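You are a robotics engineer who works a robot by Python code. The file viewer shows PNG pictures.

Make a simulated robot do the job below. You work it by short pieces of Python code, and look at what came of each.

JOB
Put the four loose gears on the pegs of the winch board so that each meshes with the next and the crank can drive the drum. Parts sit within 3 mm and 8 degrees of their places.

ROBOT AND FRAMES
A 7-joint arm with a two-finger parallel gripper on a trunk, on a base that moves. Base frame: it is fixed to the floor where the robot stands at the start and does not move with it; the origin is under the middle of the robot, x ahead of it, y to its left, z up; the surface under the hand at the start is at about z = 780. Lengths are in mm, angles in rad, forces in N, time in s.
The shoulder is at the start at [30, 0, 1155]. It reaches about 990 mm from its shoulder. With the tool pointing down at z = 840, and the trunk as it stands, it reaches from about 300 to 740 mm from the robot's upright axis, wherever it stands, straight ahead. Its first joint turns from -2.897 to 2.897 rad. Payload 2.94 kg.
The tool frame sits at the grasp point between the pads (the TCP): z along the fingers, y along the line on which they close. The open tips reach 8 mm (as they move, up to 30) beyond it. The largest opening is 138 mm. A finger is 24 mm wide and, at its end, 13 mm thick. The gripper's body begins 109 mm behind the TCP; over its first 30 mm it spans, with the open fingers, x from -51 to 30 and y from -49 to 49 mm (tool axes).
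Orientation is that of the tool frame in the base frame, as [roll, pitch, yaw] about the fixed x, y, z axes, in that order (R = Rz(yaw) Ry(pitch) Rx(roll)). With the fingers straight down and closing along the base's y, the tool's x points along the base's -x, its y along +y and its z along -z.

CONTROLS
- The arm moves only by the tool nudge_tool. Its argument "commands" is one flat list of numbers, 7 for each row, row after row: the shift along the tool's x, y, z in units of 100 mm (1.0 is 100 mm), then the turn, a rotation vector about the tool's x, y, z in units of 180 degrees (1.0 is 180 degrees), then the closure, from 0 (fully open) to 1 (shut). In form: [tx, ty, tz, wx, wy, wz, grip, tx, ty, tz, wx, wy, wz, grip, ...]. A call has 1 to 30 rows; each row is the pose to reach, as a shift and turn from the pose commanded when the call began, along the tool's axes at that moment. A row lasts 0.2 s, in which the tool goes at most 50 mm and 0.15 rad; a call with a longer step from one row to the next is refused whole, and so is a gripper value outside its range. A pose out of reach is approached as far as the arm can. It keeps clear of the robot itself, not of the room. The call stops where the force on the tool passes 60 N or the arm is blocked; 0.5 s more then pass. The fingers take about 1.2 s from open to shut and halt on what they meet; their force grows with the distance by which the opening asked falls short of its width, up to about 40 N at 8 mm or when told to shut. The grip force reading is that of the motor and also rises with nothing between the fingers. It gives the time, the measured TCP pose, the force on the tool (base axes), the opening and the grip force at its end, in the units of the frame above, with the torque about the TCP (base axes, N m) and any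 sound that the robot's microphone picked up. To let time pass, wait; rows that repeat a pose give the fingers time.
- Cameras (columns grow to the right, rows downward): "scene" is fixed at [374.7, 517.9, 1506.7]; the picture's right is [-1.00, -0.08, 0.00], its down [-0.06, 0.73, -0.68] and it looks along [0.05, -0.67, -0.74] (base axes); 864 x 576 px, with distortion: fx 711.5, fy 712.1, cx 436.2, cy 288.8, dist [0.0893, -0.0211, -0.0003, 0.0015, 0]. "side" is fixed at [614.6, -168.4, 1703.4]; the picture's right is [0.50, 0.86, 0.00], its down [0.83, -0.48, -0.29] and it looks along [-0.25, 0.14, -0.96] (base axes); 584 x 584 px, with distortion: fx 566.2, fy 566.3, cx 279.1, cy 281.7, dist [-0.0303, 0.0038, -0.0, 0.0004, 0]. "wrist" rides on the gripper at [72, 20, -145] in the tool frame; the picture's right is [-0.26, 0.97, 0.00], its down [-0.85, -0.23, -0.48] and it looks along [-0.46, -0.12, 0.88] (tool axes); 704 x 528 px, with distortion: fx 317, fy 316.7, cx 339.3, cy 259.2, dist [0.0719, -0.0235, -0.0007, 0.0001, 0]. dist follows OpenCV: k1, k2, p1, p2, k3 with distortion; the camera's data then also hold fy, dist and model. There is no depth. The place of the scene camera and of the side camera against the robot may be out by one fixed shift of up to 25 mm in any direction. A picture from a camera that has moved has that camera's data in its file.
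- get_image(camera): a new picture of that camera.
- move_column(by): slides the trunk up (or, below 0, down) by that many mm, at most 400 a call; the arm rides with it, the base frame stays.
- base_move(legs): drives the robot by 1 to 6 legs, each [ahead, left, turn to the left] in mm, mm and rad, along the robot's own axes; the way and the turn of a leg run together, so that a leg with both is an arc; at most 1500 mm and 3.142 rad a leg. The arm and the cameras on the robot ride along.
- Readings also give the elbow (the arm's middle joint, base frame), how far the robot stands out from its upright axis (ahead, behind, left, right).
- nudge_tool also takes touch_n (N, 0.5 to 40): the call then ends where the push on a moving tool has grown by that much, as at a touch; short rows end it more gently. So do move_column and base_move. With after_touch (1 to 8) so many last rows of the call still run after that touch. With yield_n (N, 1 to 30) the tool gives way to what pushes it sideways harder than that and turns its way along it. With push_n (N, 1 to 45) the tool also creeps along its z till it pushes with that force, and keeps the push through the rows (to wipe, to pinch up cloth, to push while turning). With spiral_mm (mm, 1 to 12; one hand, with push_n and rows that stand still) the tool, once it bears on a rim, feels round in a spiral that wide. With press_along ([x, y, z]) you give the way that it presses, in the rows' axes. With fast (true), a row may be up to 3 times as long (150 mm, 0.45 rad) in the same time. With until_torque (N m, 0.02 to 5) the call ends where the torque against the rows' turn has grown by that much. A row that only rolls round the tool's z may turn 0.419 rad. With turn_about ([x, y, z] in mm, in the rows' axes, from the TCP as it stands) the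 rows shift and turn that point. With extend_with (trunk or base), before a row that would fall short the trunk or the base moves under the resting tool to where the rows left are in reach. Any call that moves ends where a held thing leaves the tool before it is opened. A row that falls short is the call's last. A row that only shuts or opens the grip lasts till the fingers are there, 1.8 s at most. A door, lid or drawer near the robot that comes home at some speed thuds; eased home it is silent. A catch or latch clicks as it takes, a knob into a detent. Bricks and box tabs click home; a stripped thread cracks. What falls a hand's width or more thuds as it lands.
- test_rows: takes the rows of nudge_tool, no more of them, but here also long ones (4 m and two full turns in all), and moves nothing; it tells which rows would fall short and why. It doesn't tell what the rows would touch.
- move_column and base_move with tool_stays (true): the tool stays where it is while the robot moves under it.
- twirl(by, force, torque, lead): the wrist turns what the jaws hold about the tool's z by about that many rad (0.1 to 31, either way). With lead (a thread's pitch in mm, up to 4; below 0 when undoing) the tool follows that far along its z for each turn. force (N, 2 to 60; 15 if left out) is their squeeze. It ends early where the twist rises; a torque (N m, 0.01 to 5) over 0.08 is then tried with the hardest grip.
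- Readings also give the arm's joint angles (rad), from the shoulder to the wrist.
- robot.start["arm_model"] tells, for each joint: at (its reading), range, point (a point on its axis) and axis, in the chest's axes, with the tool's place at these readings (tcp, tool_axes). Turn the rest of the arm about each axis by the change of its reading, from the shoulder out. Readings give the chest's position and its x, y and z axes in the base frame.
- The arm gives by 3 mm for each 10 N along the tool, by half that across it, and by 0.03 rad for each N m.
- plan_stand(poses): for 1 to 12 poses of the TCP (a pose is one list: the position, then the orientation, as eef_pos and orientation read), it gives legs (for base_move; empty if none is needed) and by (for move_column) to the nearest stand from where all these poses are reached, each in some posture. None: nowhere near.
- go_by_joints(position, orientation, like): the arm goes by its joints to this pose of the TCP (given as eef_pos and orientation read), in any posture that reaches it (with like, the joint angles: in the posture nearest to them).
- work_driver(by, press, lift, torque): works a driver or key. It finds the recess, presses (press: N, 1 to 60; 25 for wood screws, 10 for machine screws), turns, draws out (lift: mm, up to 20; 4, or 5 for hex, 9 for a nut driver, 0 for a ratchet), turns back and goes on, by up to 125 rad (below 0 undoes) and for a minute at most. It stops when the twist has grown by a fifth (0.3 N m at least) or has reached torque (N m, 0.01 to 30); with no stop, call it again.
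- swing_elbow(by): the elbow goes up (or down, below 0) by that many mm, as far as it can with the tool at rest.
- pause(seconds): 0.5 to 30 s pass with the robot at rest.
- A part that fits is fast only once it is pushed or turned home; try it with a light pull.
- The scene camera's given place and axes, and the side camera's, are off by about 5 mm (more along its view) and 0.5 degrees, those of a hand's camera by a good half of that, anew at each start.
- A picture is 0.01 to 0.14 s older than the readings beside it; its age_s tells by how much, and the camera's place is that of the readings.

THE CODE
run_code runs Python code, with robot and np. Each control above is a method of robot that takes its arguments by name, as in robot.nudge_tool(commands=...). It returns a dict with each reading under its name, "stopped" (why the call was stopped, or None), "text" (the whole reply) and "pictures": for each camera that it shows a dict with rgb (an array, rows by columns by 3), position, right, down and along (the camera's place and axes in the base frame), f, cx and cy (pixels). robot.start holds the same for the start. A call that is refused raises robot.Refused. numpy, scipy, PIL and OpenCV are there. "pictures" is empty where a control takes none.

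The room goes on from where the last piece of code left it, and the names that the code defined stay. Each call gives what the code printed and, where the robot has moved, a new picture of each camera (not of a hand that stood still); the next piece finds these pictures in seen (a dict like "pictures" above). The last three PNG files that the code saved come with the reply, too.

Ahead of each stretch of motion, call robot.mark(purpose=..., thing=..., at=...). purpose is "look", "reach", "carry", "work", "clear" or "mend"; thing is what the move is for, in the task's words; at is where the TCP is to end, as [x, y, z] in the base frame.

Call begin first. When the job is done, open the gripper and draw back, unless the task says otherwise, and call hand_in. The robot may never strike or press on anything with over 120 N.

Request:
begin()

```text
The code runs in /workdir/runs/start0.
time: 0.0
eef_pos: [381.3, -115.4, 1129.5]
orientation: [3.14, 0.0, 3.141]
ft_force: [0.0, -0.2, -0.4]
ft_torque: [-0.02, 0.01, 0.02]
gripper_width: 137.9
finger_force: 0.1
joint angles: [0.316, 0.005, -0.002, 1.993, 0.0, 1.143, -0.318]
elbow: [63.3, -8.8, 1515.6]
trunk travel left (down, up): [-375.0, 79.0]
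robot x, y, heading: [-5.3, -0.9, -0.002]
stands out: [431.0, 283.0, 283.0, 283.0]
chest position: [0.0, -1.2, 1155.4]
chest axes: [[1.0, 0.0, 0.0], [0.0, 1.0, 0.0], [0.0, 0.0, 1.0]]
at 0 s; pictures: scene, wrist, side
```

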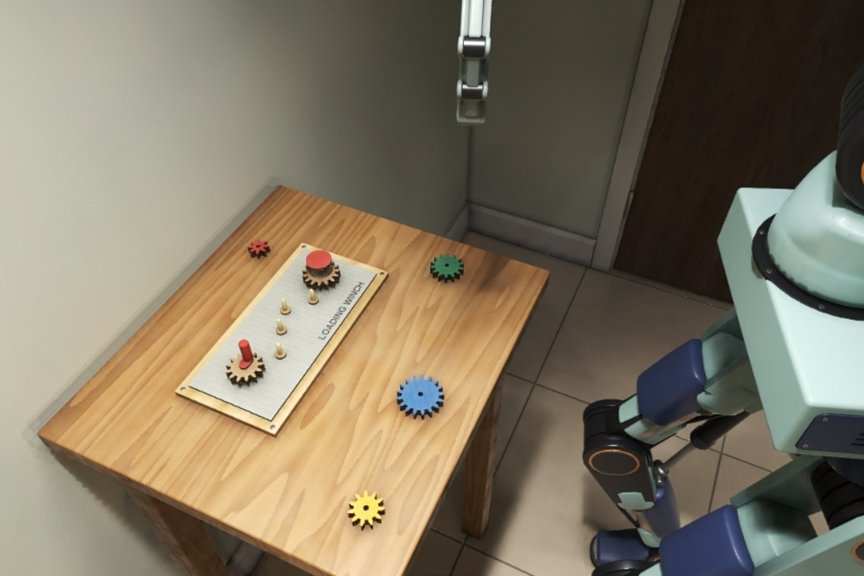

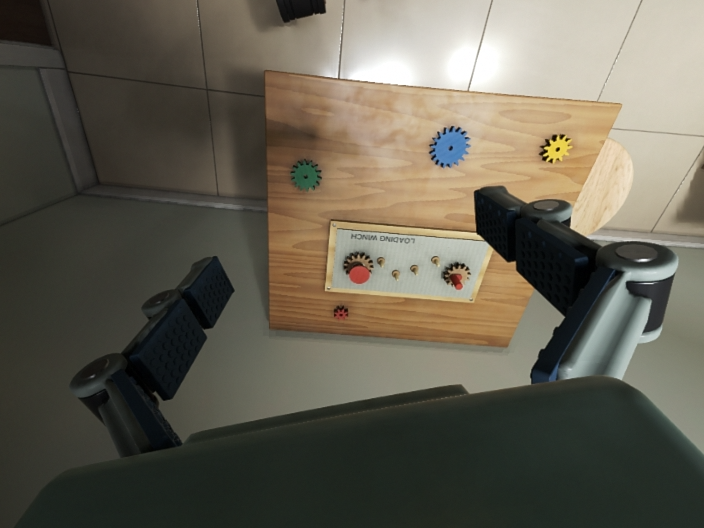

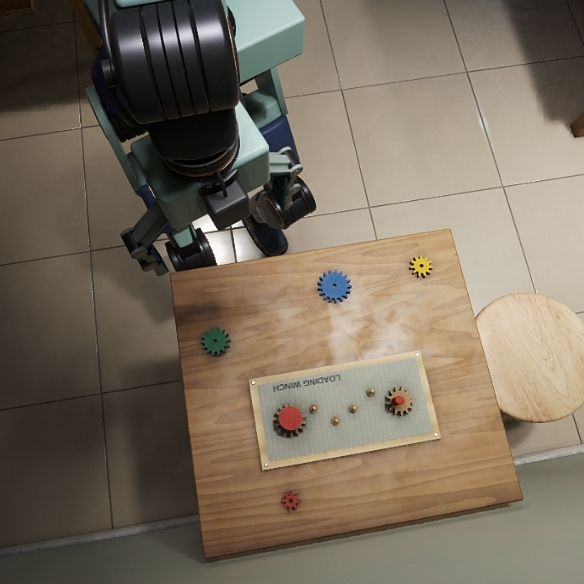

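```python
import cv2, json
from PIL import Image
S=robot.start
print(S.keys())
for k,v in S.items():
    if k not in('pictures','text'): print(k,v)
for c,p in S['pictures'].items():
    print(c,{k:(v if k!='rgb' else v.shape) for k,v in p.items()})
def crop(p,box,s,name):
    im=p['rgb'] if isinstance(p,dict) else p
    x0,y0,x1,y1=box
    c=cv2.resize(np.ascontiguousarray(im[y0:y1,x0:x1]),None,fx=s,fy=s,interpolation=cv2.INTER_CUBIC)
    Image.fromarray(c).save(name)
P0=S['pictures']
crop(P0['scene'],(160,220,400,450),5,'a.png')
crop(P0['side'],(240,330,460,530),5,'b.png')
crop(P0['wrist'],(280,110,600,340),4,'c.png')
```

```text
dict_keys(['stopped', 'text', 'time', 'eef_pos', 'orientation', 'ft_force', 'ft_torque', 'gripper_width', 'finger_force', 'joint angles', 'elbow', 'trunk travel left (down, up)', 'robot x, y, heading', 'stands out', 'chest position', 'chest axes', 'pictures', 'arm_model'])
stopped None
time 0.0
eef_pos [381.3, -115.4, 1129.5]
orientation [3.14, 0.0, 3.141]
ft_force [0.0, -0.2, -0.4]
ft_torque [-0.02, 0.01, 0.02]
gripper_width 137.9
finger_force 0.1
joint angles [0.316, 0.005, -0.002, 1.993, 0.0, 1.143, -0.318]
elbow [63.3, -8.8, 1515.6]
trunk travel left (down, up) [-375.0, 79.0]
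robot x, y, heading [-5.3, -0.9, -0.002]
stands out [431.0, 283.0, 283.0, 283.0]
chest position [0.0, -1.2, 1155.4]
chest axes [[1.0, 0.0, 0.0], [0.0, 1.0, 0.0], [0.0, 0.0, 1.0]]
arm_model {'at': [0.31608, 0.00436, -0.00157, 1.99334, 0.0, 1.14389, -0.31748], 'range': [[-2.86234, 2.86234], [-1.46608, 2.05949], [-2.56563, 2.56563], [0.03491, 2.56563], [-2.86234, 2.86234], [-2.00713, 2.00713], [-3.00197, 3.00197]], 'point': [[30.0, 0.0, -140.0], [30.0, 0.0, 0.0], [30.5, -0.1, 108.0], [64.0, -11.2, 359.8], [174.3, -47.4, 344.6], [380.1, -115.1, 246.0], [380.1, -115.1, 176.0]], 'axis': [[0.0, 0.0, -1.0], [0.3108, 0.9505, 0.0], [0.0042, -0.0014, 1.0], [0.3122, 0.95, 0.0], [0.8647, -0.2842, -0.4142], [0.3122, 0.95, 0.0], [-0.0001, 0.0, -1.0]], 'slides': [False, False, False, False, False, False, False], 'tcp': [380.1, -115.1, -26.0], 'tool_axes': [[-1.0, 0.0, 0.0001], [0.0, 1.0, 0.0], [-0.0001, 0.0, -1.0]]}
scene {'position': array([ 374.7,  517.9, 1506.7]), 'right': array([-0.9967, -0.0812,  0.    ]), 'down': array([-0.0598,  0.7339, -0.6766]), 'along': array([ 0.0549, -0.6744, -0.7364]), 'f': 711.5, 'cx': 436.2, 'cy': 288.8, 'fy': 712.1, 'dist': array([ 0.0893, -0.0211, -0.0003,  0.0015,  0.    ]), 'model': 'radial', 'age_s': 0.045, 'rgb': (576, 864, 3)}
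wrist {'position': array([ 306.6,  -97.7, 1274.7]), 'right': array([ 2.610e-01,  9.654e-01, -5.000e-04]), 'down': array([ 0.8491, -0.2293,  0.4758]), 'along': array([ 0.4592, -0.1247, -0.8795]), 'f': 317.0, 'cx': 339.3, 'cy': 259.2, 'fy': 316.7, 'dist': array([ 0.0719, -0.0235, -0.0007,  0.0001,  0.    ]), 'model': 'radial', 'age_s': 0.02, 'rgb': (528, 704, 3)}
side {'position': array([ 614.6, -168.4, 1703.4]), 'right': array([0.5019, 0.865 , 0.    ]), 'down': array([ 0.829 , -0.481 , -0.2853]), 'along': array([-0.2468,  0.1432, -0.9584]), 'f': 566.2, 'cx': 279.1, 'cy': 281.7, 'fy': 566.3, 'dist': array([-0.0303,  0.0038, -0.    ,  0.0004,  0.    ]), 'model': 'radial', 'age_s': 0.042, 'rgb': (584, 584, 3)}
at 0 s; pictures: a.png, b.png, c.png
```

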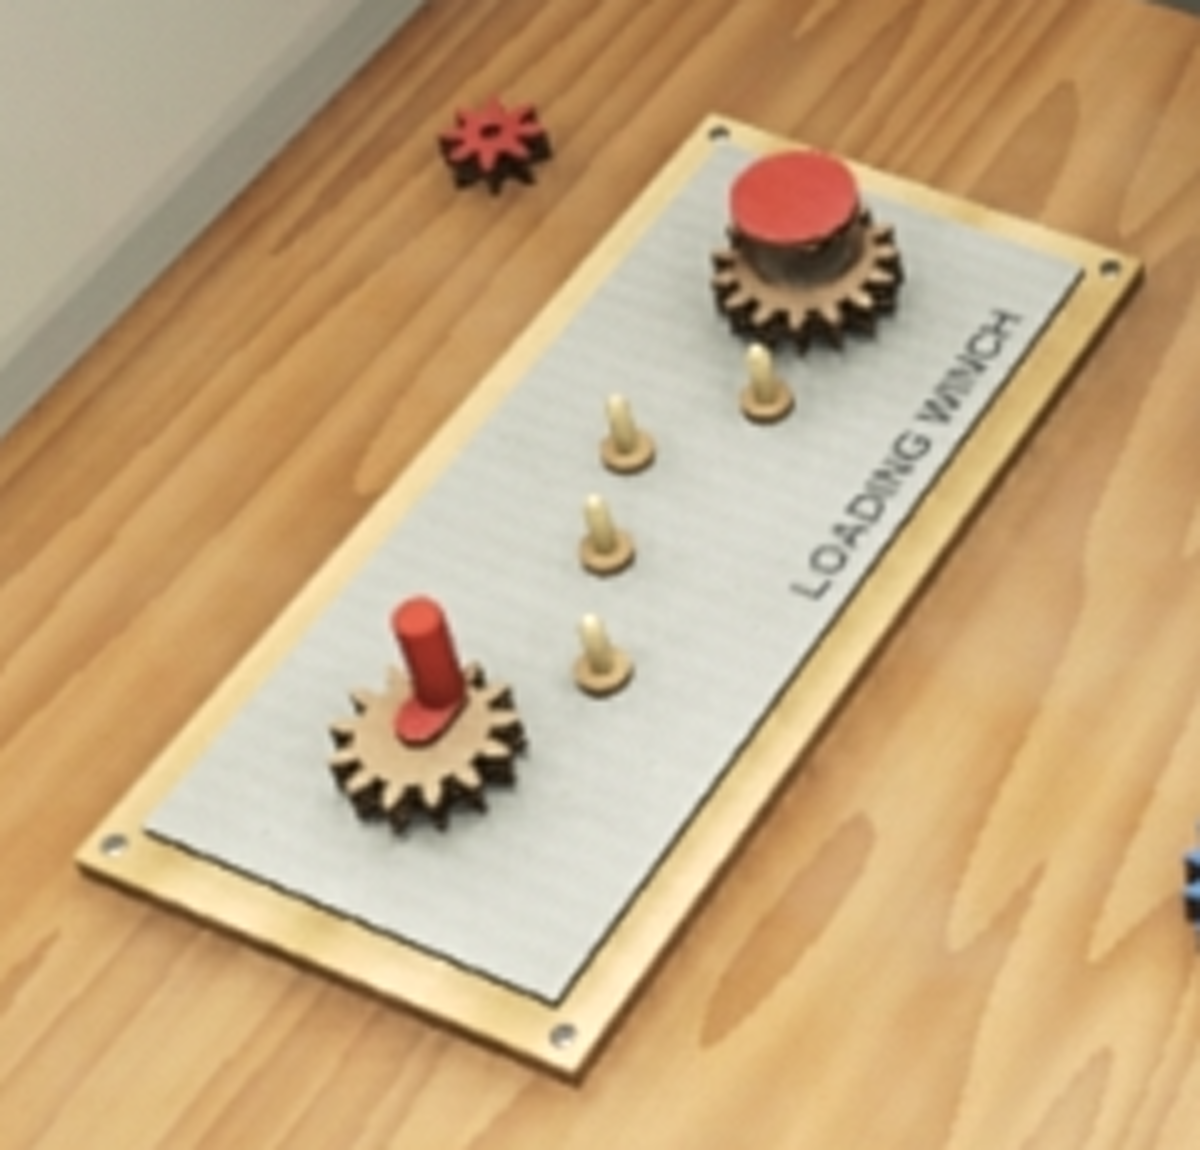

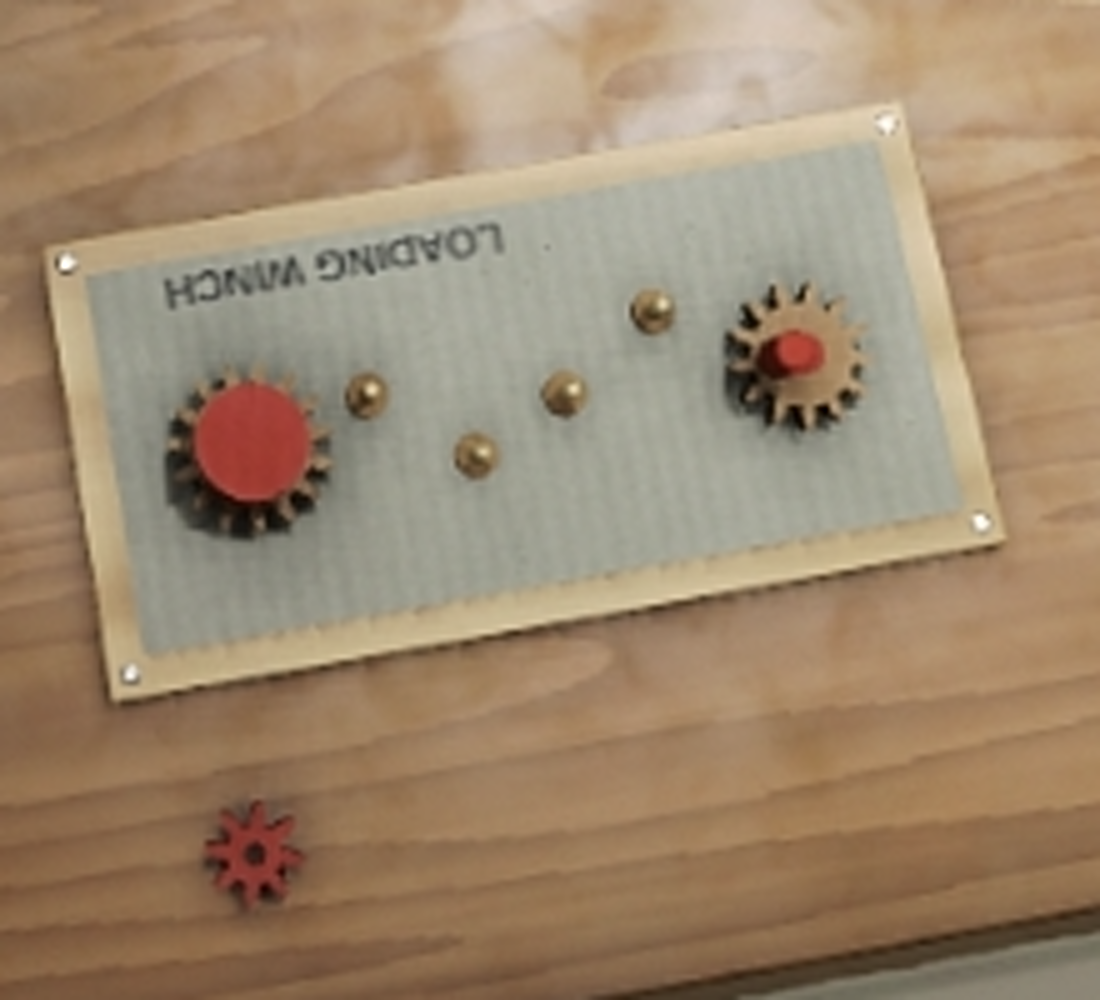

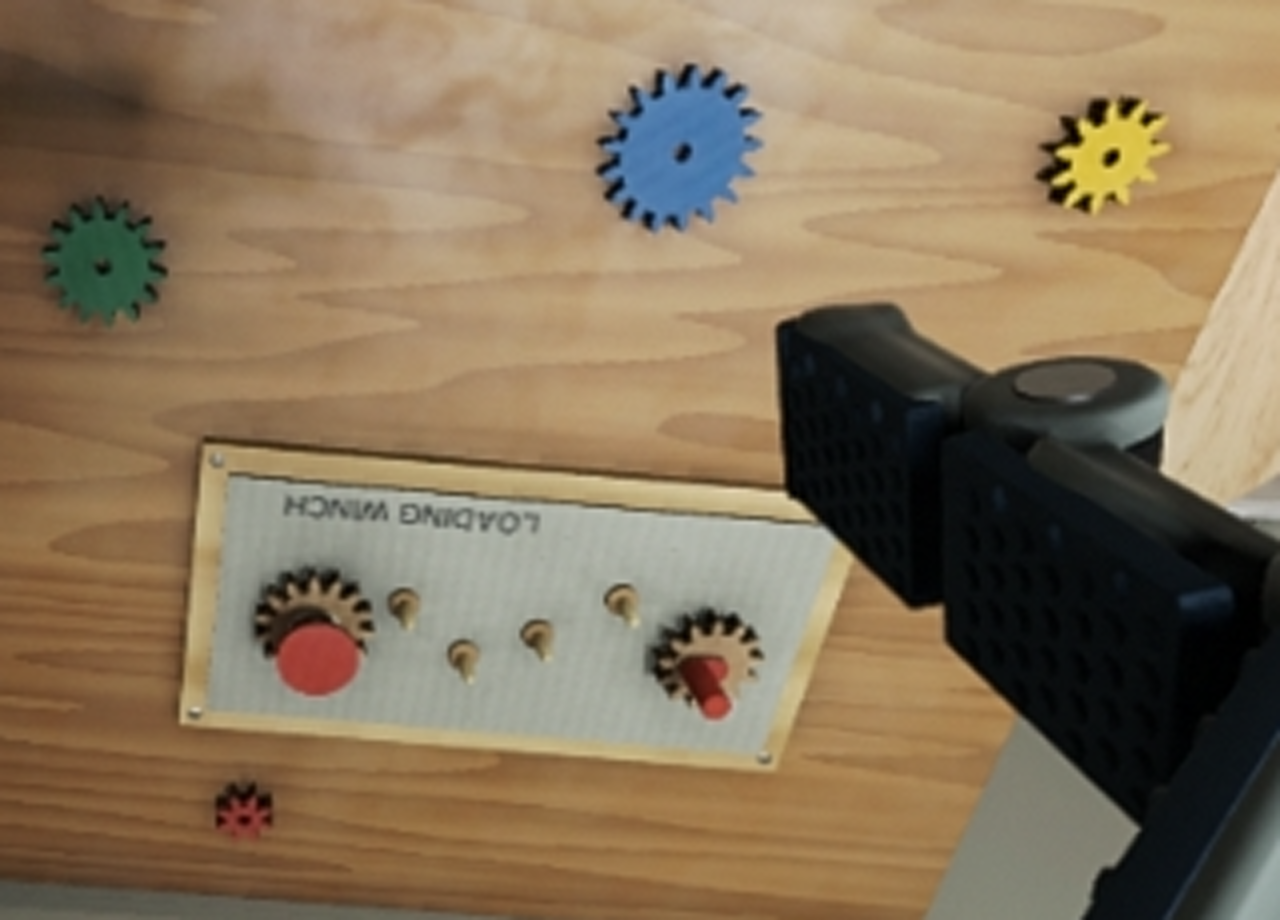

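```python
from scipy.spatial.transform import Rotation as Rot
from scipy.optimize import least_squares, minimize
from scipy import ndimage as ndi
def Kof(p): return np.array([[p['f'],0,p['cx']],[0,p['fy'],p['cy']],[0,0,1.]])
def Rof(p):
    M=np.array([p['right'],p['down'],p['along']],float)
    U,_,Vt=np.linalg.svd(M); return U@Vt
def proj(p,X):
    X=np.asarray(X,float); sh=X.shape[:-1]
    c=(X.reshape(-1,3)-p['position'])@Rof(p).T
    x=c[:,0]/c[:,2]; y=c[:,1]/c[:,2]
    k1,k2,p1,p2,k3=p['dist']; r2=x*x+y*y
    d=1+k1*r2+k2*r2*r2+k3*r2**3
    xd=x*d+2*p1*x*y+p2*(r2+2*x*x); yd=y*d+p1*(r2+2*y*y)+2*p2*x*y
    return np.stack([p['f']*xd+p['cx'],p['fy']*yd+p['cy']],-1).reshape(sh+(2,))
def ray(p,uv):
    n=cv2.undistortPointsIter(np.array(uv,float).reshape(-1,1,2),Kof(p),np.array(p['dist'],float),None,None,(3,50,1e-9)).reshape(-1,2)
    d=np.c_[n,np.ones(len(n))]@Rof(p)
    d/=np.linalg.norm(d,axis=1,keepdims=True)
    return d[0] if np.ndim(uv)==1 else d
def onz(p,uv,z):
    d=ray(p,uv); return p['position']+d*((z-p['position'][2])/d[...,2])[...,None]
def tri(obs):
    A=np.zeros((3,3));b=np.zeros(3)
    for p,uv in obs:
        d=ray(p,uv);M=np.eye(3)-np.outer(d,d);A+=M;b+=M@p['position']
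    X=np.linalg.solve(A,b)
    return X,[np.round(proj(p,X)-uv,1) for p,uv in obs]
def topview(p,cx,cy,z,half,res):
    # rows: +x up ; cols: +y left  (as seen by the robot)
    hx,hy=(half,half) if np.isscalar(half) else half
    xs=cx+hx-np.arange(int(2*hx/res))*res; ys=cy+hy-np.arange(int(2*hy/res))*res
    X,Y=np.meshgrid(xs,ys,indexing='ij')
    uv=proj(p,np.stack([X,Y,np.full_like(X,z)],-1)).astype(np.float32)
    return cv2.remap(np.ascontiguousarray(p['rgb']),uv[...,0],uv[...,1],cv2.INTER_CUBIC)
def avgpic(c,n=6):
    ims=[]
    for i in range(n):
        r=robot.get_image(camera=c); p=r['pictures'][c]; ims.append(p['rgb'].astype(float))
    p=dict(p); p['rgb']=np.clip(np.mean(ims,0)+.5,0,255).astype(np.uint8)
    p['sd']=np.std(ims,0).mean()
    return p
A0={c:avgpic(c) for c in('scene','side','wrist')}
for c in A0: print(c,A0[c]['sd'],A0[c]['position'])
def cc(c,x,y):
    o={'scene':(160,220,5),'side':(240,330,5),'wrist':(280,110,4)}[c]
    return np.array([o[0]+(x+.5)/o[2]-.5,o[1]+(y+.5)/o[2]-.5])
pts={'screw_drum_near':dict(scene=(1110,268),side=(66,262),wrist=(217,460)),
'screw_drum_far':dict(scene=(718,133),side=(130,673),wrist=(195,712)),
'screw_crank_far':dict(scene=(114,845),side=(981,522),wrist=(765,757)),
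'screw_crank_near':dict(scene=(563,1035),side=(887,124)),
'red':dict(scene=(491,131),side=(255,853),wrist=(244,820)),
'drumtop':dict(scene=(795,197),side=(252,441),wrist=(318,658)),
'cranktop':dict(scene=(418,617),side=(796,351),wrist=(716,705)),
'p1':dict(scene=(767,401),side=(366,396),wrist=(404,606)),
'p2':dict(scene=(628,450),side=(476,456),wrist=(464,657)),
'p3':dict(scene=(607,551),side=(563,394),wrist=(538,637)),
'p4':dict(scene=(603,669),side=(652,312),wrist=(622,602)),
}
for k,v in pts.items():
    X,e=tri([(A0[c],cc(c,*uv)) for c,uv in v.items()]); print(k,X.round(1),e)
for k,v in dict(green=dict(scene=(447,265),side=(215.5,341),wrist=cc('wrist',103,266)),blue=dict(scene=(420.5,394),side=(335,285),wrist=cc('wrist',683,152)),yellow=dict(scene=(366,508),side=(421.5,265.5),wrist=cc('wrist',1111,158))).items():
    X,e=tri([(A0[c],np.array(uv,float)) for c,uv in v.items()]); print(k,X.round(1),e)
```

```text
scene 0.696593828959853 [ 374.7  517.9 1506.7]
side 0.6630954758589375 [ 614.6 -168.4 1703.4]
wrist 1.099225230822247 [ 306.6  -97.7 1274.7]
screw_drum_near [ 501.4 -156.1  791.9] [array([3. , 2.2]), array([-2.6,  0.1]), array([2.2, 3.6])]
screw_drum_far [ 620.7 -200.7  789.2] [array([3.2, 3.2]), array([-2.6,  0.1]), array([1.6, 3.8])]
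screw_crank_far [715.8  50.7 785.8] [array([2.6, 3.8]), array([-3.7,  0.7]), array([2.5, 3.5])]
screw_crank_near [597.7  97.2 798.2] [array([-0.8,  0.2]), array([-0.4, -0.3])]
red [ 685.1 -194.3  790.9] [array([2.9, 3.2]), array([-2.9,  0.3]), array([1.7, 3.4])]
drumtop [ 580.8 -135.   832.6] [array([3. , 3.2]), array([-3. ,  0.2]), array([2., 4.])]
cranktop [640.4  17.8 839.7] [array([2.7, 3.8]), array([-3.8,  0.6]), array([2.8, 3.9])]
p1 [585.8 -95.7 795.8] [array([2.6, 2.6]), array([-2.8,  0.4]), array([2.1, 3.1])]
p2 [618.6 -75.5 795.4] [array([2.6, 2.9]), array([-3. ,  0.3]), array([2. , 3.3])]
p3 [616.5 -42.1 795.2] [array([2.6, 2.7]), array([-2.9,  0.6]), array([2.2, 3. ])]
p4 [608.9  -4.6 795.1] [array([2.6, 2.9]), array([-3.2,  0.6]), array([2.4, 3.2])]
green [ 413.  -175.8  796.4] [array([2.2, 1.7]), array([-2.7, -0.6]), array([2.4, 3.8])]
blue [429.9  39.5 793.5] [array([2.2, 2.2]), array([-3.9,  0.6]), array([3.7, 3.2])]
yellow [474.2 185.  790.4] [array([1.9, 3.1]), array([-3.9,  1. ]), array([4. , 2.9])]
at 0 s; pictures: none, as the robot has not moved
```

```python
rows=[]
G0=dict(red=(685,-194,791),green=(413,-176,796),blue=(430,39.5,793.5),yellow=(474,185,790))
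uv0=dict(red=dict(scene=cc('scene',491,131),side=cc('side',255,853),wrist=cc('wrist',244,820)),
 green=dict(scene=(447,265),side=(215.5,341),wrist=cc('wrist',103,266)),blue=dict(scene=(420.5,394),side=(335,285),wrist=cc('wrist',683,152)),yellow=dict(scene=(366,508),side=(421.5,265.5),wrist=cc('wrist',1111,158)))
for c in A0:
    r=[]
    for g in G0:
        X=onz(A0[c],np.array(uv0[g][c],float),792)
        r.append(topview(A0[c],X[0],X[1],792,35,0.2))
    rows.append(np.hstack(r))
Image.fromarray(np.vstack(rows)).save('a.png')
Image.fromarray(topview(A0['side'],610,-50,803,(80,150),0.22)).save('b.png')
Image.fromarray(topview(A0['scene'],610,-50,803,(80,150),0.22)).save('c.png')
```

```text
at 0 s; pictures: a.png, b.png, c.png
```

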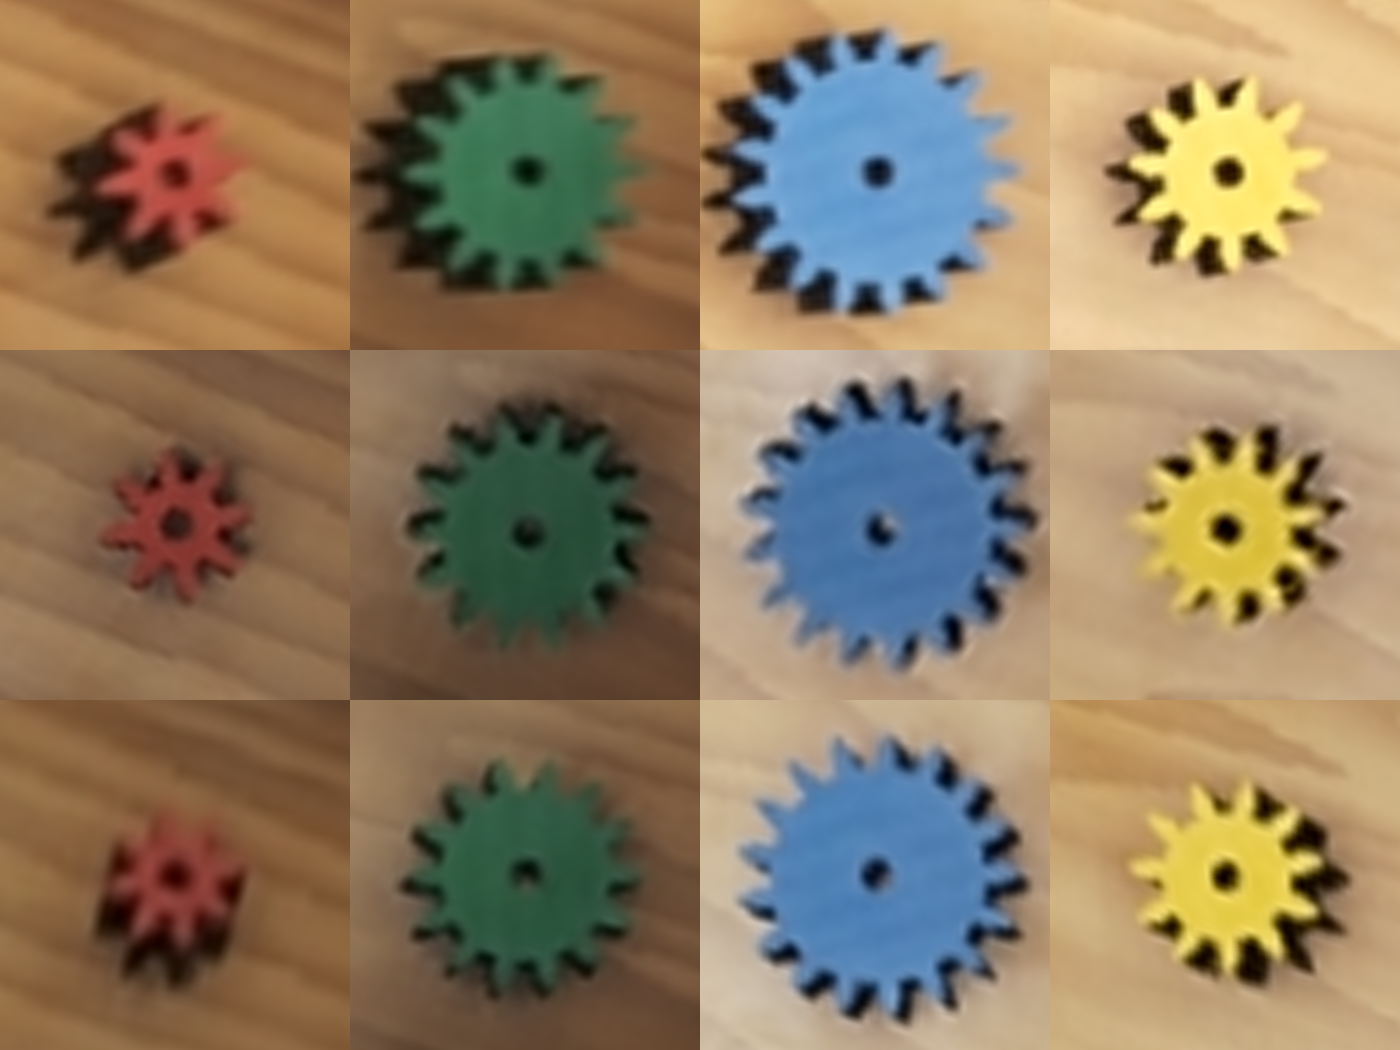

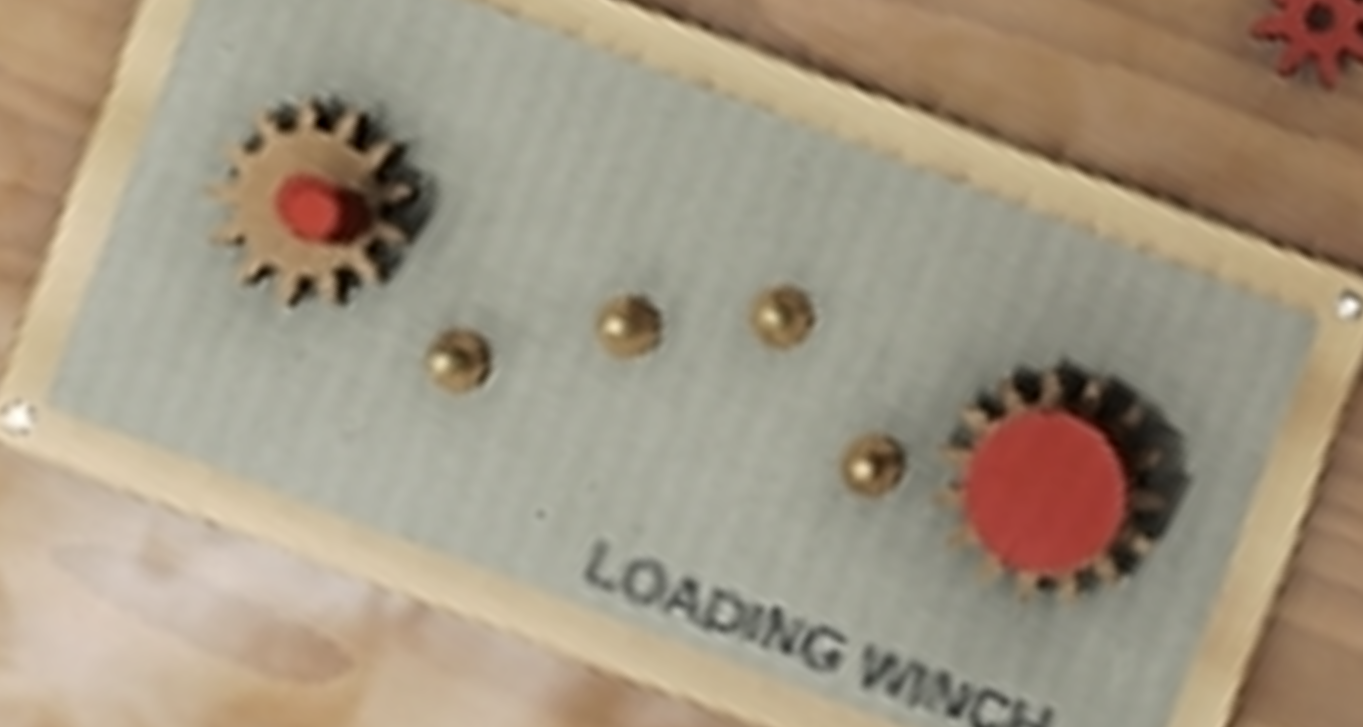

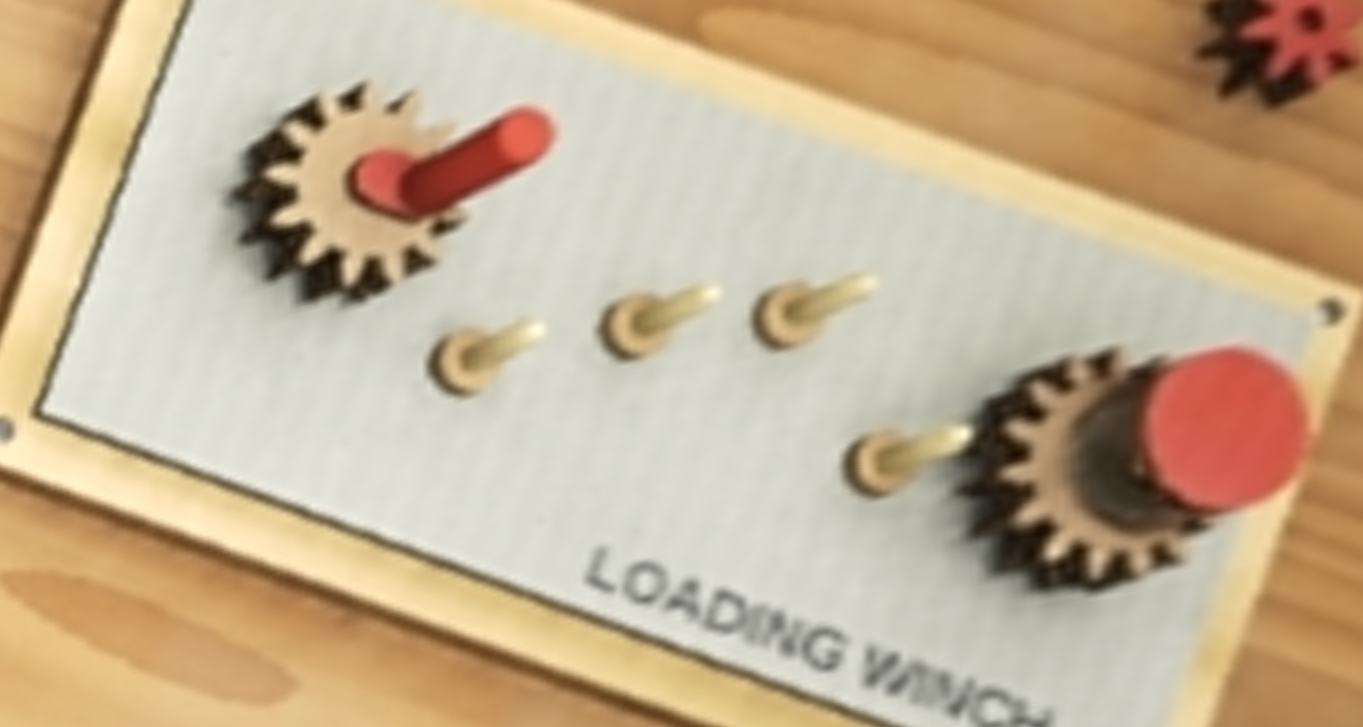

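```python
def adj(p,d):
    q=dict(p); R=Rof(p)@Rot.from_rotvec(d[3:6]).as_matrix().T
    q['position']=p['position']+d[:3]; q['right'],q['down'],q['along']=R
    return q
def blob(p,uv,r=3,dark=True):
    g=p['rgb'].astype(float).max(2); u,v=uv
    for it in range(5):
        x0,y0=int(round(u)),int(round(v))
        Y,X=np.mgrid[y0-6:y0+7,x0-6:x0+7]; w=g[y0-6:y0+7,x0-6:x0+7]
        d=np.hypot(X-u,Y-v); bg=np.median(w[(d>r)&(d<r+1.5)])
        m=np.clip((bg-w) if dark else (w-bg),0,None)*np.clip(r+.5-d,0,1)
        u,v=(m*X).sum()/m.sum(),(m*Y).sum()/m.sum()
    return np.array([u,v])
obs={}
for k,v in pts.items(): obs[k]={c:cc(c,*uv) for c,uv in v.items()}
for g in uv0: obs[g]={c:blob(A0[c],uv0[g][c],2.6 if c!='scene' else 3.2) for c in uv0[g]}
for g in uv0: print(g,{c:obs[g][c].round(1) for c in obs[g]})
names=list(obs)
grp={'screw':[n for n in names if n.startswith('screw')],'gear':list(uv0),'peg':['p1','p2','p3','p4']}
X0=np.array([tri([(A0[c],uv) for c,uv in obs[n].items()])[0] for n in names])
def unpack(x):
    sh=x[:3]; cams={'scene':adj(A0['scene'],x[3:9]+np.r_[sh,0,0,0]),'side':adj(A0['side'],x[9:15]+np.r_[sh,0,0,0]),'wrist':adj(A0['wrist'],x[15:21])}
    return cams,x[21:].reshape(-1,3)
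def res(x):
    cams,X=unpack(x); r=[]
    for i,n in enumerate(names):
        for c,uv in obs[n].items(): r+=list((proj(cams[c],X[i])-uv)/0.3)
    for gname,l in grp.items():
        z=np.array([X[names.index(n),2] for n in l]); r+=list((z-z.mean())/0.1)
    r+=list(x[:3]/14)
    for o,s,a in((3,4,.006),(9,4,.006),(15,2,.0035)): r+=list(x[o:o+3]/s)+list(x[o+3:o+6]/a)
    return np.array(r)
sol=least_squares(res,np.r_[np.zeros(21),X0.ravel()],x_scale='jac')
C0,XB=unpack(sol.x); print(sol.cost,sol.x[:21].round(4))
W={n:XB[i] for i,n in enumerate(names)}
for n in names: print(n,W[n].round(1))
for a,b in(('p1','p2'),('p2','p3'),('p3','p4'),('drumtop','p1')): print(a,b,np.linalg.norm((W[a]-W[b])[:2]).round(2))
for c,uvs in dict(scene=[(281,186),(549,271),(38,435)],side=[(171,273),(451,229),(523,499),(205,557)],wrist=[(265,70),(622,103),(269,328),(508,346)]).items():
    print(c,onz(C0[c],np.array(uvs,float),780).round(0).tolist())
crop(A0['scene'],(430,0,520,140),6,'a.png')
crop(A0['side'],(100,130,340,300),5,'b.png')
```

```text
red {'scene': array([257.7, 245.8]), 'side': array([290.5, 500.3]), 'wrist': array([340.5, 314.6])}
green {'scene': array([446.5, 264.5]), 'side': array([214.6, 340.2]), 'wrist': array([305.3, 176.6])}
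blue {'scene': array([420. , 393.6]), 'side': array([334.2, 284.6]), 'wrist': array([450.3, 147.8])}
yellow {'scene': array([365.5, 507.3]), 'side': array([421.1, 265.2]), 'wrist': array([557.3, 149. ])}
12.336519829183986 [-5.9790e+00 -3.9648e+00 -9.3062e+00  1.7760e-01  1.1707e+00  1.6920e+00
  5.0000e-03 -1.7000e-03 -2.4000e-03 -6.6540e-01 -1.4941e+00 -2.4515e+00
 -1.0000e-04 -2.9000e-03  2.9000e-03  1.2200e-01  8.0800e-02  1.8990e-01
  7.0000e-04 -1.6000e-03  2.0000e-04]
screw_drum_near [ 499.6 -158.6  781.9]
screw_drum_far [ 618.6 -202.6  781.9]
screw_crank_far [712.2  49.1 781.9]
screw_crank_near [593.5  93.2 781.9]
red [ 682.5 -195.9  784.9]
drumtop [ 578.5 -136.9  825.4]
cranktop [637.2  16.1 834.8]
p1 [583.4 -97.3 788.7]
p2 [616.1 -77.2 788.7]
p3 [613.9 -43.6 788.7]
p4 [606.3  -6.1 788.7]
green [ 410.7 -179.3  785. ]
blue [427.4  37.7 785. ]
yellow [471.3 183.3 784.9]
p1 p2 38.43
p2 p3 33.62
p3 p4 38.27
drumtop p1 39.87
scene [[681.0, -335.0, 780.0], [268.0, -183.0, 780.0], [853.0, 120.0, 780.0]]
side [[271.0, -189.0, 780.0], [442.0, 267.0, 780.0], [859.0, 111.0, 780.0], [688.0, -345.0, 780.0]]
wrist [[267.0, -188.0, 780.0], [434.0, 264.0, 780.0], [681.0, -344.0, 780.0], [850.0, 112.0, 780.0]]
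at 0 s; pictures: a.png, b.png
```

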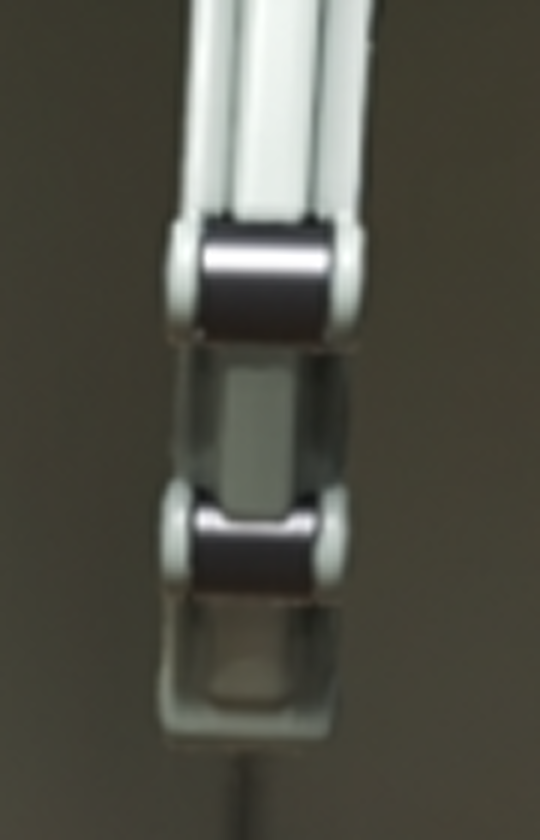

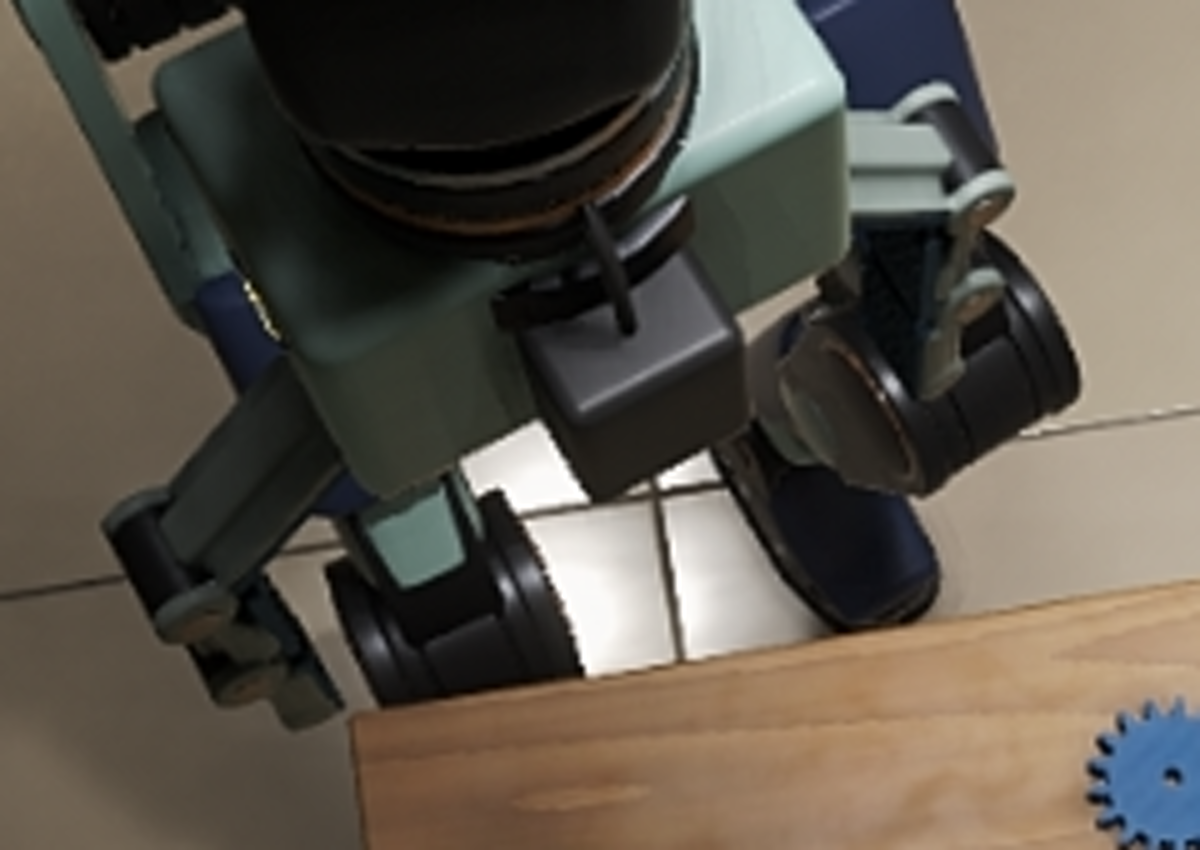

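```python
crop(A0['side'],(0,420,584,584),2.5,'a.png')
crop(A0['wrist'],(60,170,700,460),2.3,'b.png')
crop(A0['wrist'],(0,120,704,400),2,'c.png')
n=np.array([0.938,-0.346]); 
print('red along normal',W['red'][:2]@n,'edge',np.array([684,-342])@n,np.array([852,113])@n)
for uv in [(0,544),(200,524),(520,457),(584,449)]:
    X=onz(C0['side'],np.array(uv,float),0); print(uv,X.round(0),X[:2]@n)
```

```text
red along normal 707.9528745050708 edge 759.924 760.078
(0, 544) [ 447. -972.    0.] 755.9759044098178
(200, 524) [ 675. -464.    0.] 794.2214996712225
(520, 457) [978. 415.   0.] 773.6958198477516
(584, 449) [1055.  590.    0.] 785.2644223042622
at 0 s; pictures: a.png, b.png, c.png
```

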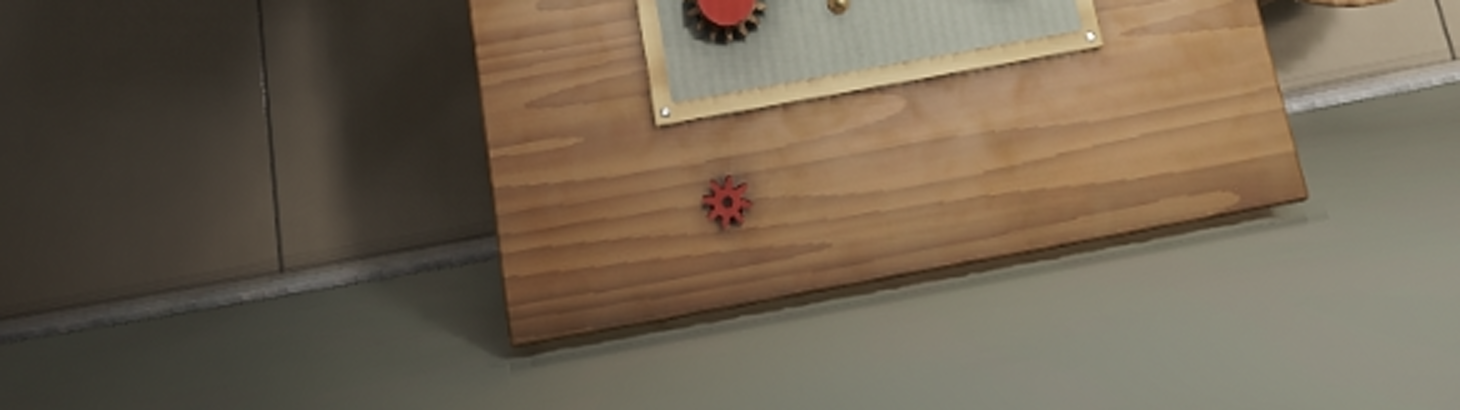

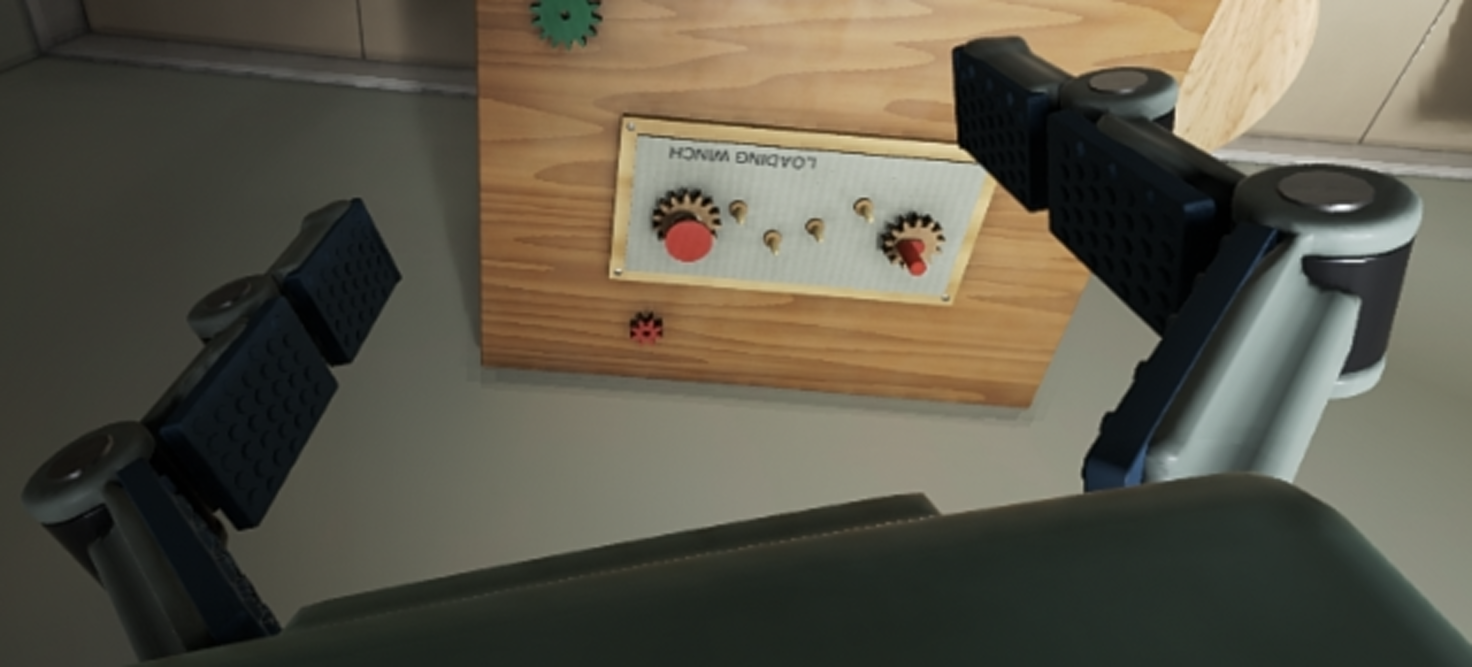

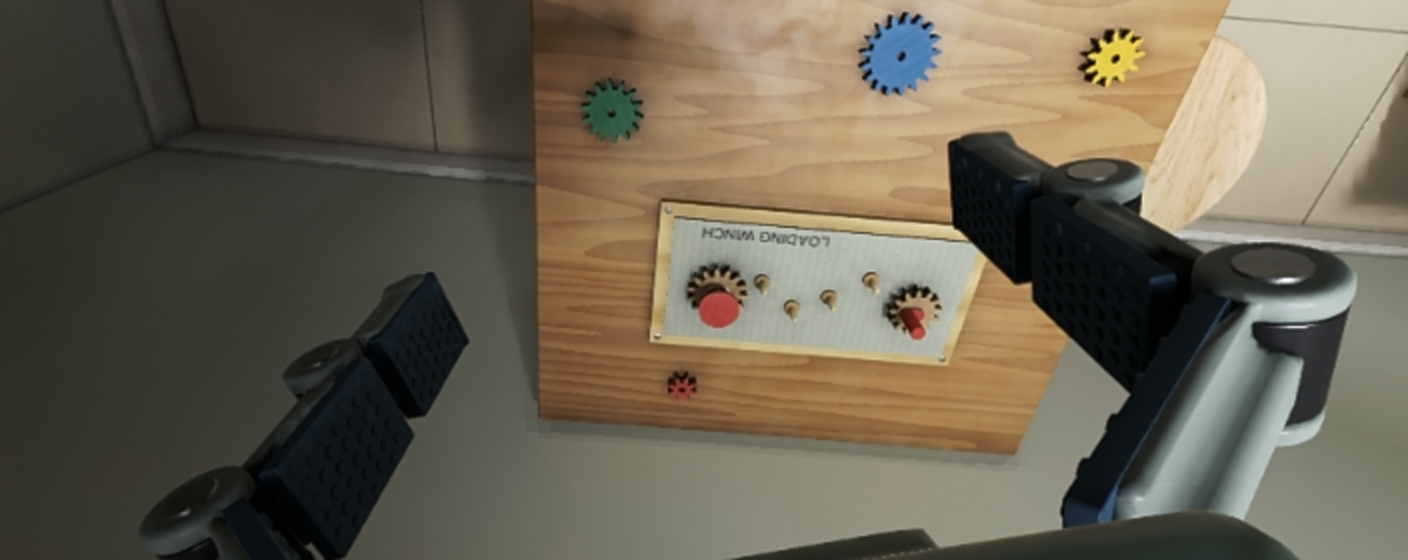

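```python
NT=dict(red=8,yellow=11,green=14,blue=17,crank=13,drum=15)
SHP=dict(add=3.0,ded=3.75,wr=2.6,wp=1.9,wt=0.6,h=12.0,hole=3.5)
def profile(N,ph,s=None):
    s=s or SHP; r=1.5*N; P=[]
    for k in range(N):
        a=ph+2*np.pi*k/N; e=np.array([np.cos(a),np.sin(a)]); t=np.array([-e[1],e[0]])
        rr=np.sqrt((r-s['ded'])**2-s['wr']**2)
        for rad,w in((rr,-s['wr']),(r,-s['wp']),(r+s['add'],-s['wt']),(r+s['add'],s['wt']),(r,s['wp']),(rr,s['wr'])): P.append(rad*e+w*t)
        b=a+np.pi/N; P.append((r-s['ded'])*np.array([np.cos(b),np.sin(b)]))
    return np.array(P)
def circ(r,n=32):
    a=np.arange(n)*2*np.pi/n; return r*np.c_[np.cos(a),np.sin(a)]
SS=6
class Cv:
    def __init__(s,p,box):
        s.p=p; s.box=box; s.im=np.zeros(((box[3]-box[1])*SS,(box[2]-box[0])*SS),np.uint8)
    def px(s,X): return np.round((((proj(s.p,X)-np.array(s.box[:2]))+.5)*SS-.5)*16).astype(np.int32)
    def poly(s,X,l): cv2.fillPoly(s.im,[s.px(X)],l,8,4)
    def prism(s,T,B,ls,lt):
        t=s.px(T); b=s.px(B); n=len(t)
        for i in range(n):
            j=(i+1)%n; cv2.fillConvexPoly(s.im,np.array([t[i],t[j],b[j],b[i]]),ls,8,4)
        if lt is not None: cv2.fillPoly(s.im,[t],lt,8,4)
    def masks(s,nl,blur):
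        h,w=s.im.shape
        return [cv2.GaussianBlur((s.im==l).astype(np.float32).reshape(h//SS,SS,w//SS,SS).mean((1,3)),(0,0),blur) for l in range(nl)]
def at(P,x,y,z): return np.c_[P+np.array([x,y]),np.full(len(P),z)]
def drawgear(cv,g,x,y,z,ph,s=None,Rt=None):
    s=s or SHP; P=profile(NT[g],ph,s); c=np.array([x,y,z]); Rt=np.eye(3) if Rt is None else Rt
    f=lambda P,dz: at(P,0,0,dz)@Rt.T+c
    cv.prism(f(P,0),f(P,-s['h']),1,2)
    if g not in('crank','drum'): cv.poly(f(circ(s['hole']),0),3)
def gearfit(p,g,x0,free=(0,1,3),blur=0.7,mask=None,s=None,shape=(),show=None,scan=True,loss='soft_l1'):
    s=dict(s or SHP); x0=np.array(x0,float); N=NT[g]; R=1.5*N+3
    U=proj(p,np.r_[at(circ(R+4),*x0[:3]),at(circ(R+4),x0[0],x0[1],x0[2]-s['h'])])
    H,Wd=p['rgb'].shape[:2]
    box=[max(0,int(U[:,0].min())-1),max(0,int(U[:,1].min())-1),min(Wd,int(U[:,0].max())+2),min(H,int(U[:,1].max())+2)]
    I=p['rgb'][box[1]:box[3],box[0]:box[2]].astype(np.float32)
    m=np.zeros(I.shape[:2],np.uint8); cv2.fillConvexPoly(m,cv2.convexHull((U-box[:2]).astype(np.int32)),1); m=m>0
    if mask is not None: m&=mask[box[1]:box[3],box[0]:box[2]]
    yy,xx=np.mgrid[-1:1:I.shape[0]*1j,-1:1:I.shape[1]*1j]
    free=list(free)
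    def un(v):
        x=x0.copy(); x[free]=v[:len(free)]; t=dict(s)
        for k,q in zip(shape,v[len(free):]): t[k]=q
        return x,t
    def model(v):
        x,t=un(v); cv=Cv(p,box); drawgear(cv,g,*x,s=t); M=cv.masks(4,blur)
        A=np.stack(M+[M[0]*xx,M[0]*yy,M[2]*xx,M[2]*yy],-1)
        c=np.linalg.lstsq(A[m],I[m],rcond=1e-6)[0]; return A@c
    f=lambda v:(model(v)-I)[m].ravel()
    v=np.r_[x0[free],[s[k] for k in shape]]
    if scan and 3 in free:
        i=free.index(3); best=None
        for ph in np.arange(8)*2*np.pi/N/8:
            u=v.copy(); u[i]=ph; e=(f(u)**2).mean()
            if best is None or e<best[0]: best=(e,u)
        v=best[1]
    mmpx=np.linalg.norm(x0[:3]-p['position'])/p['f']
    st=np.array([[.3*mmpx,.3*mmpx,.8*mmpx,.3*mmpx/R][i] for i in free]+[.3*mmpx]*len(shape))
    for it in range(12):
        r=f(v); J=np.stack([(f(v+d)-f(v-d))/2 for d in np.diag(st)],1)
        w=1/np.sqrt(np.sqrt(1+(r/12)**2))
        d=-np.linalg.lstsq(J*w[:,None],r*w,rcond=None)[0]; v=v+np.clip(d,-4,4)*st
        if np.abs(d).max()<.03: break
    x,t=un(v)
    if show is not None:
        show.append(cv2.resize(np.clip(np.vstack([I,model(v)*m[...,None]]),0,255).astype(np.uint8),(300,600),interpolation=cv2.INTER_CUBIC))
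    return x,t,float(np.sqrt((f(v)**2).mean()))
def occl(p,cyls,grow=1):
    m=np.zeros(p['rgb'].shape[:2],np.uint8)
    for x,y,z0,z1,r in cyls:
        U=proj(p,np.r_[at(circ(r),x,y,z0),at(circ(r),x,y,z1)])
        cv2.fillConvexPoly(m,cv2.convexHull(np.round(U).astype(np.int32)),1)
    return cv2.dilate(m,np.ones((2*grow+1,)*2,np.uint8))==0
sh=[]; PH={}
for g in('yellow','green','red','blue'):
    for c in C0:
        x,t,e=gearfit(C0[c],g,np.r_[W[g],0],shape=('h',) if c=='scene' else (),show=sh if c=='scene' else None)
        print(g,c,x[:3].round(1),round(np.degrees(x[3])%(360/NT[g]),1),round(t['h'],1),round(e,1))
        if c=='scene': PH[g]=x[3]
Image.fromarray(np.hstack(sh)).save('a.png'); sh=[]
zg=W['p1'][2]+12
for g,xy in(('drum',W['drumtop'][:2]),('crank',(640.5,24.5))):
    for c in C0:
        mk=occl(C0[c],[(*W['drumtop'][:2],zg,zg+22,14),(*W['drumtop'][:2],zg+22,825.4,17.5),(*W['cranktop'][:2],zg,835,6.5),(640.5,24.5,zg,zg+3,7)])
        x,t,e=gearfit(C0[c],g,np.r_[xy,zg,0],mask=mk,show=sh)
        print(g,c,x[:3].round(1),round(np.degrees(x[3])%(360/NT[g]),1),round(e,1))
Image.fromarray(np.hstack(sh)).save('b.png')
```

```text
yellow scene [471.3 183.6 784.9] 18.3 11.3 12.4
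yellow side [471.3 183.1 784.9] 18.4 12.0 15.9
yellow wrist [471.2 183.2 784.9] 18.4 12.0 13.4
green scene [ 410.7 -179.   785. ] 13.1 11.7 7.1
green side [ 411.  -179.4  785. ] 14.1 12.0 9.2
green wrist [ 410.2 -179.2  785. ] 12.9 12.0 7.2
red scene [ 682.5 -195.7  784.9] 9.2 11.8 7.9
red side [ 682.5 -195.9  784.9] 7.9 12.0 13.4
red wrist [ 682.2 -196.3  784.9] 9.7 12.0 7.3
blue scene [427.6  37.8 785. ] 16.5 11.3 9.7
blue side [427.5  37.3 785. ] 16.6 12.0 11.8
blue wrist [427.3  37.4 785. ] 16.4 12.0 9.7
drum scene [ 579.2 -137.8  800.7] 23.2 20.9
drum side [ 578.5 -136.7  800.7] 11.4 19.0
drum wrist [ 579.  -137.5  800.7] 22.7 17.8
crank scene [641.   23.9 800.7] 0.2 18.1
crank side [640.6  24.3 800.7] 27.5 20.4
crank wrist [641.1  24.4 800.7] 27.7 17.1
at 0 s; pictures: a.png, b.png
```

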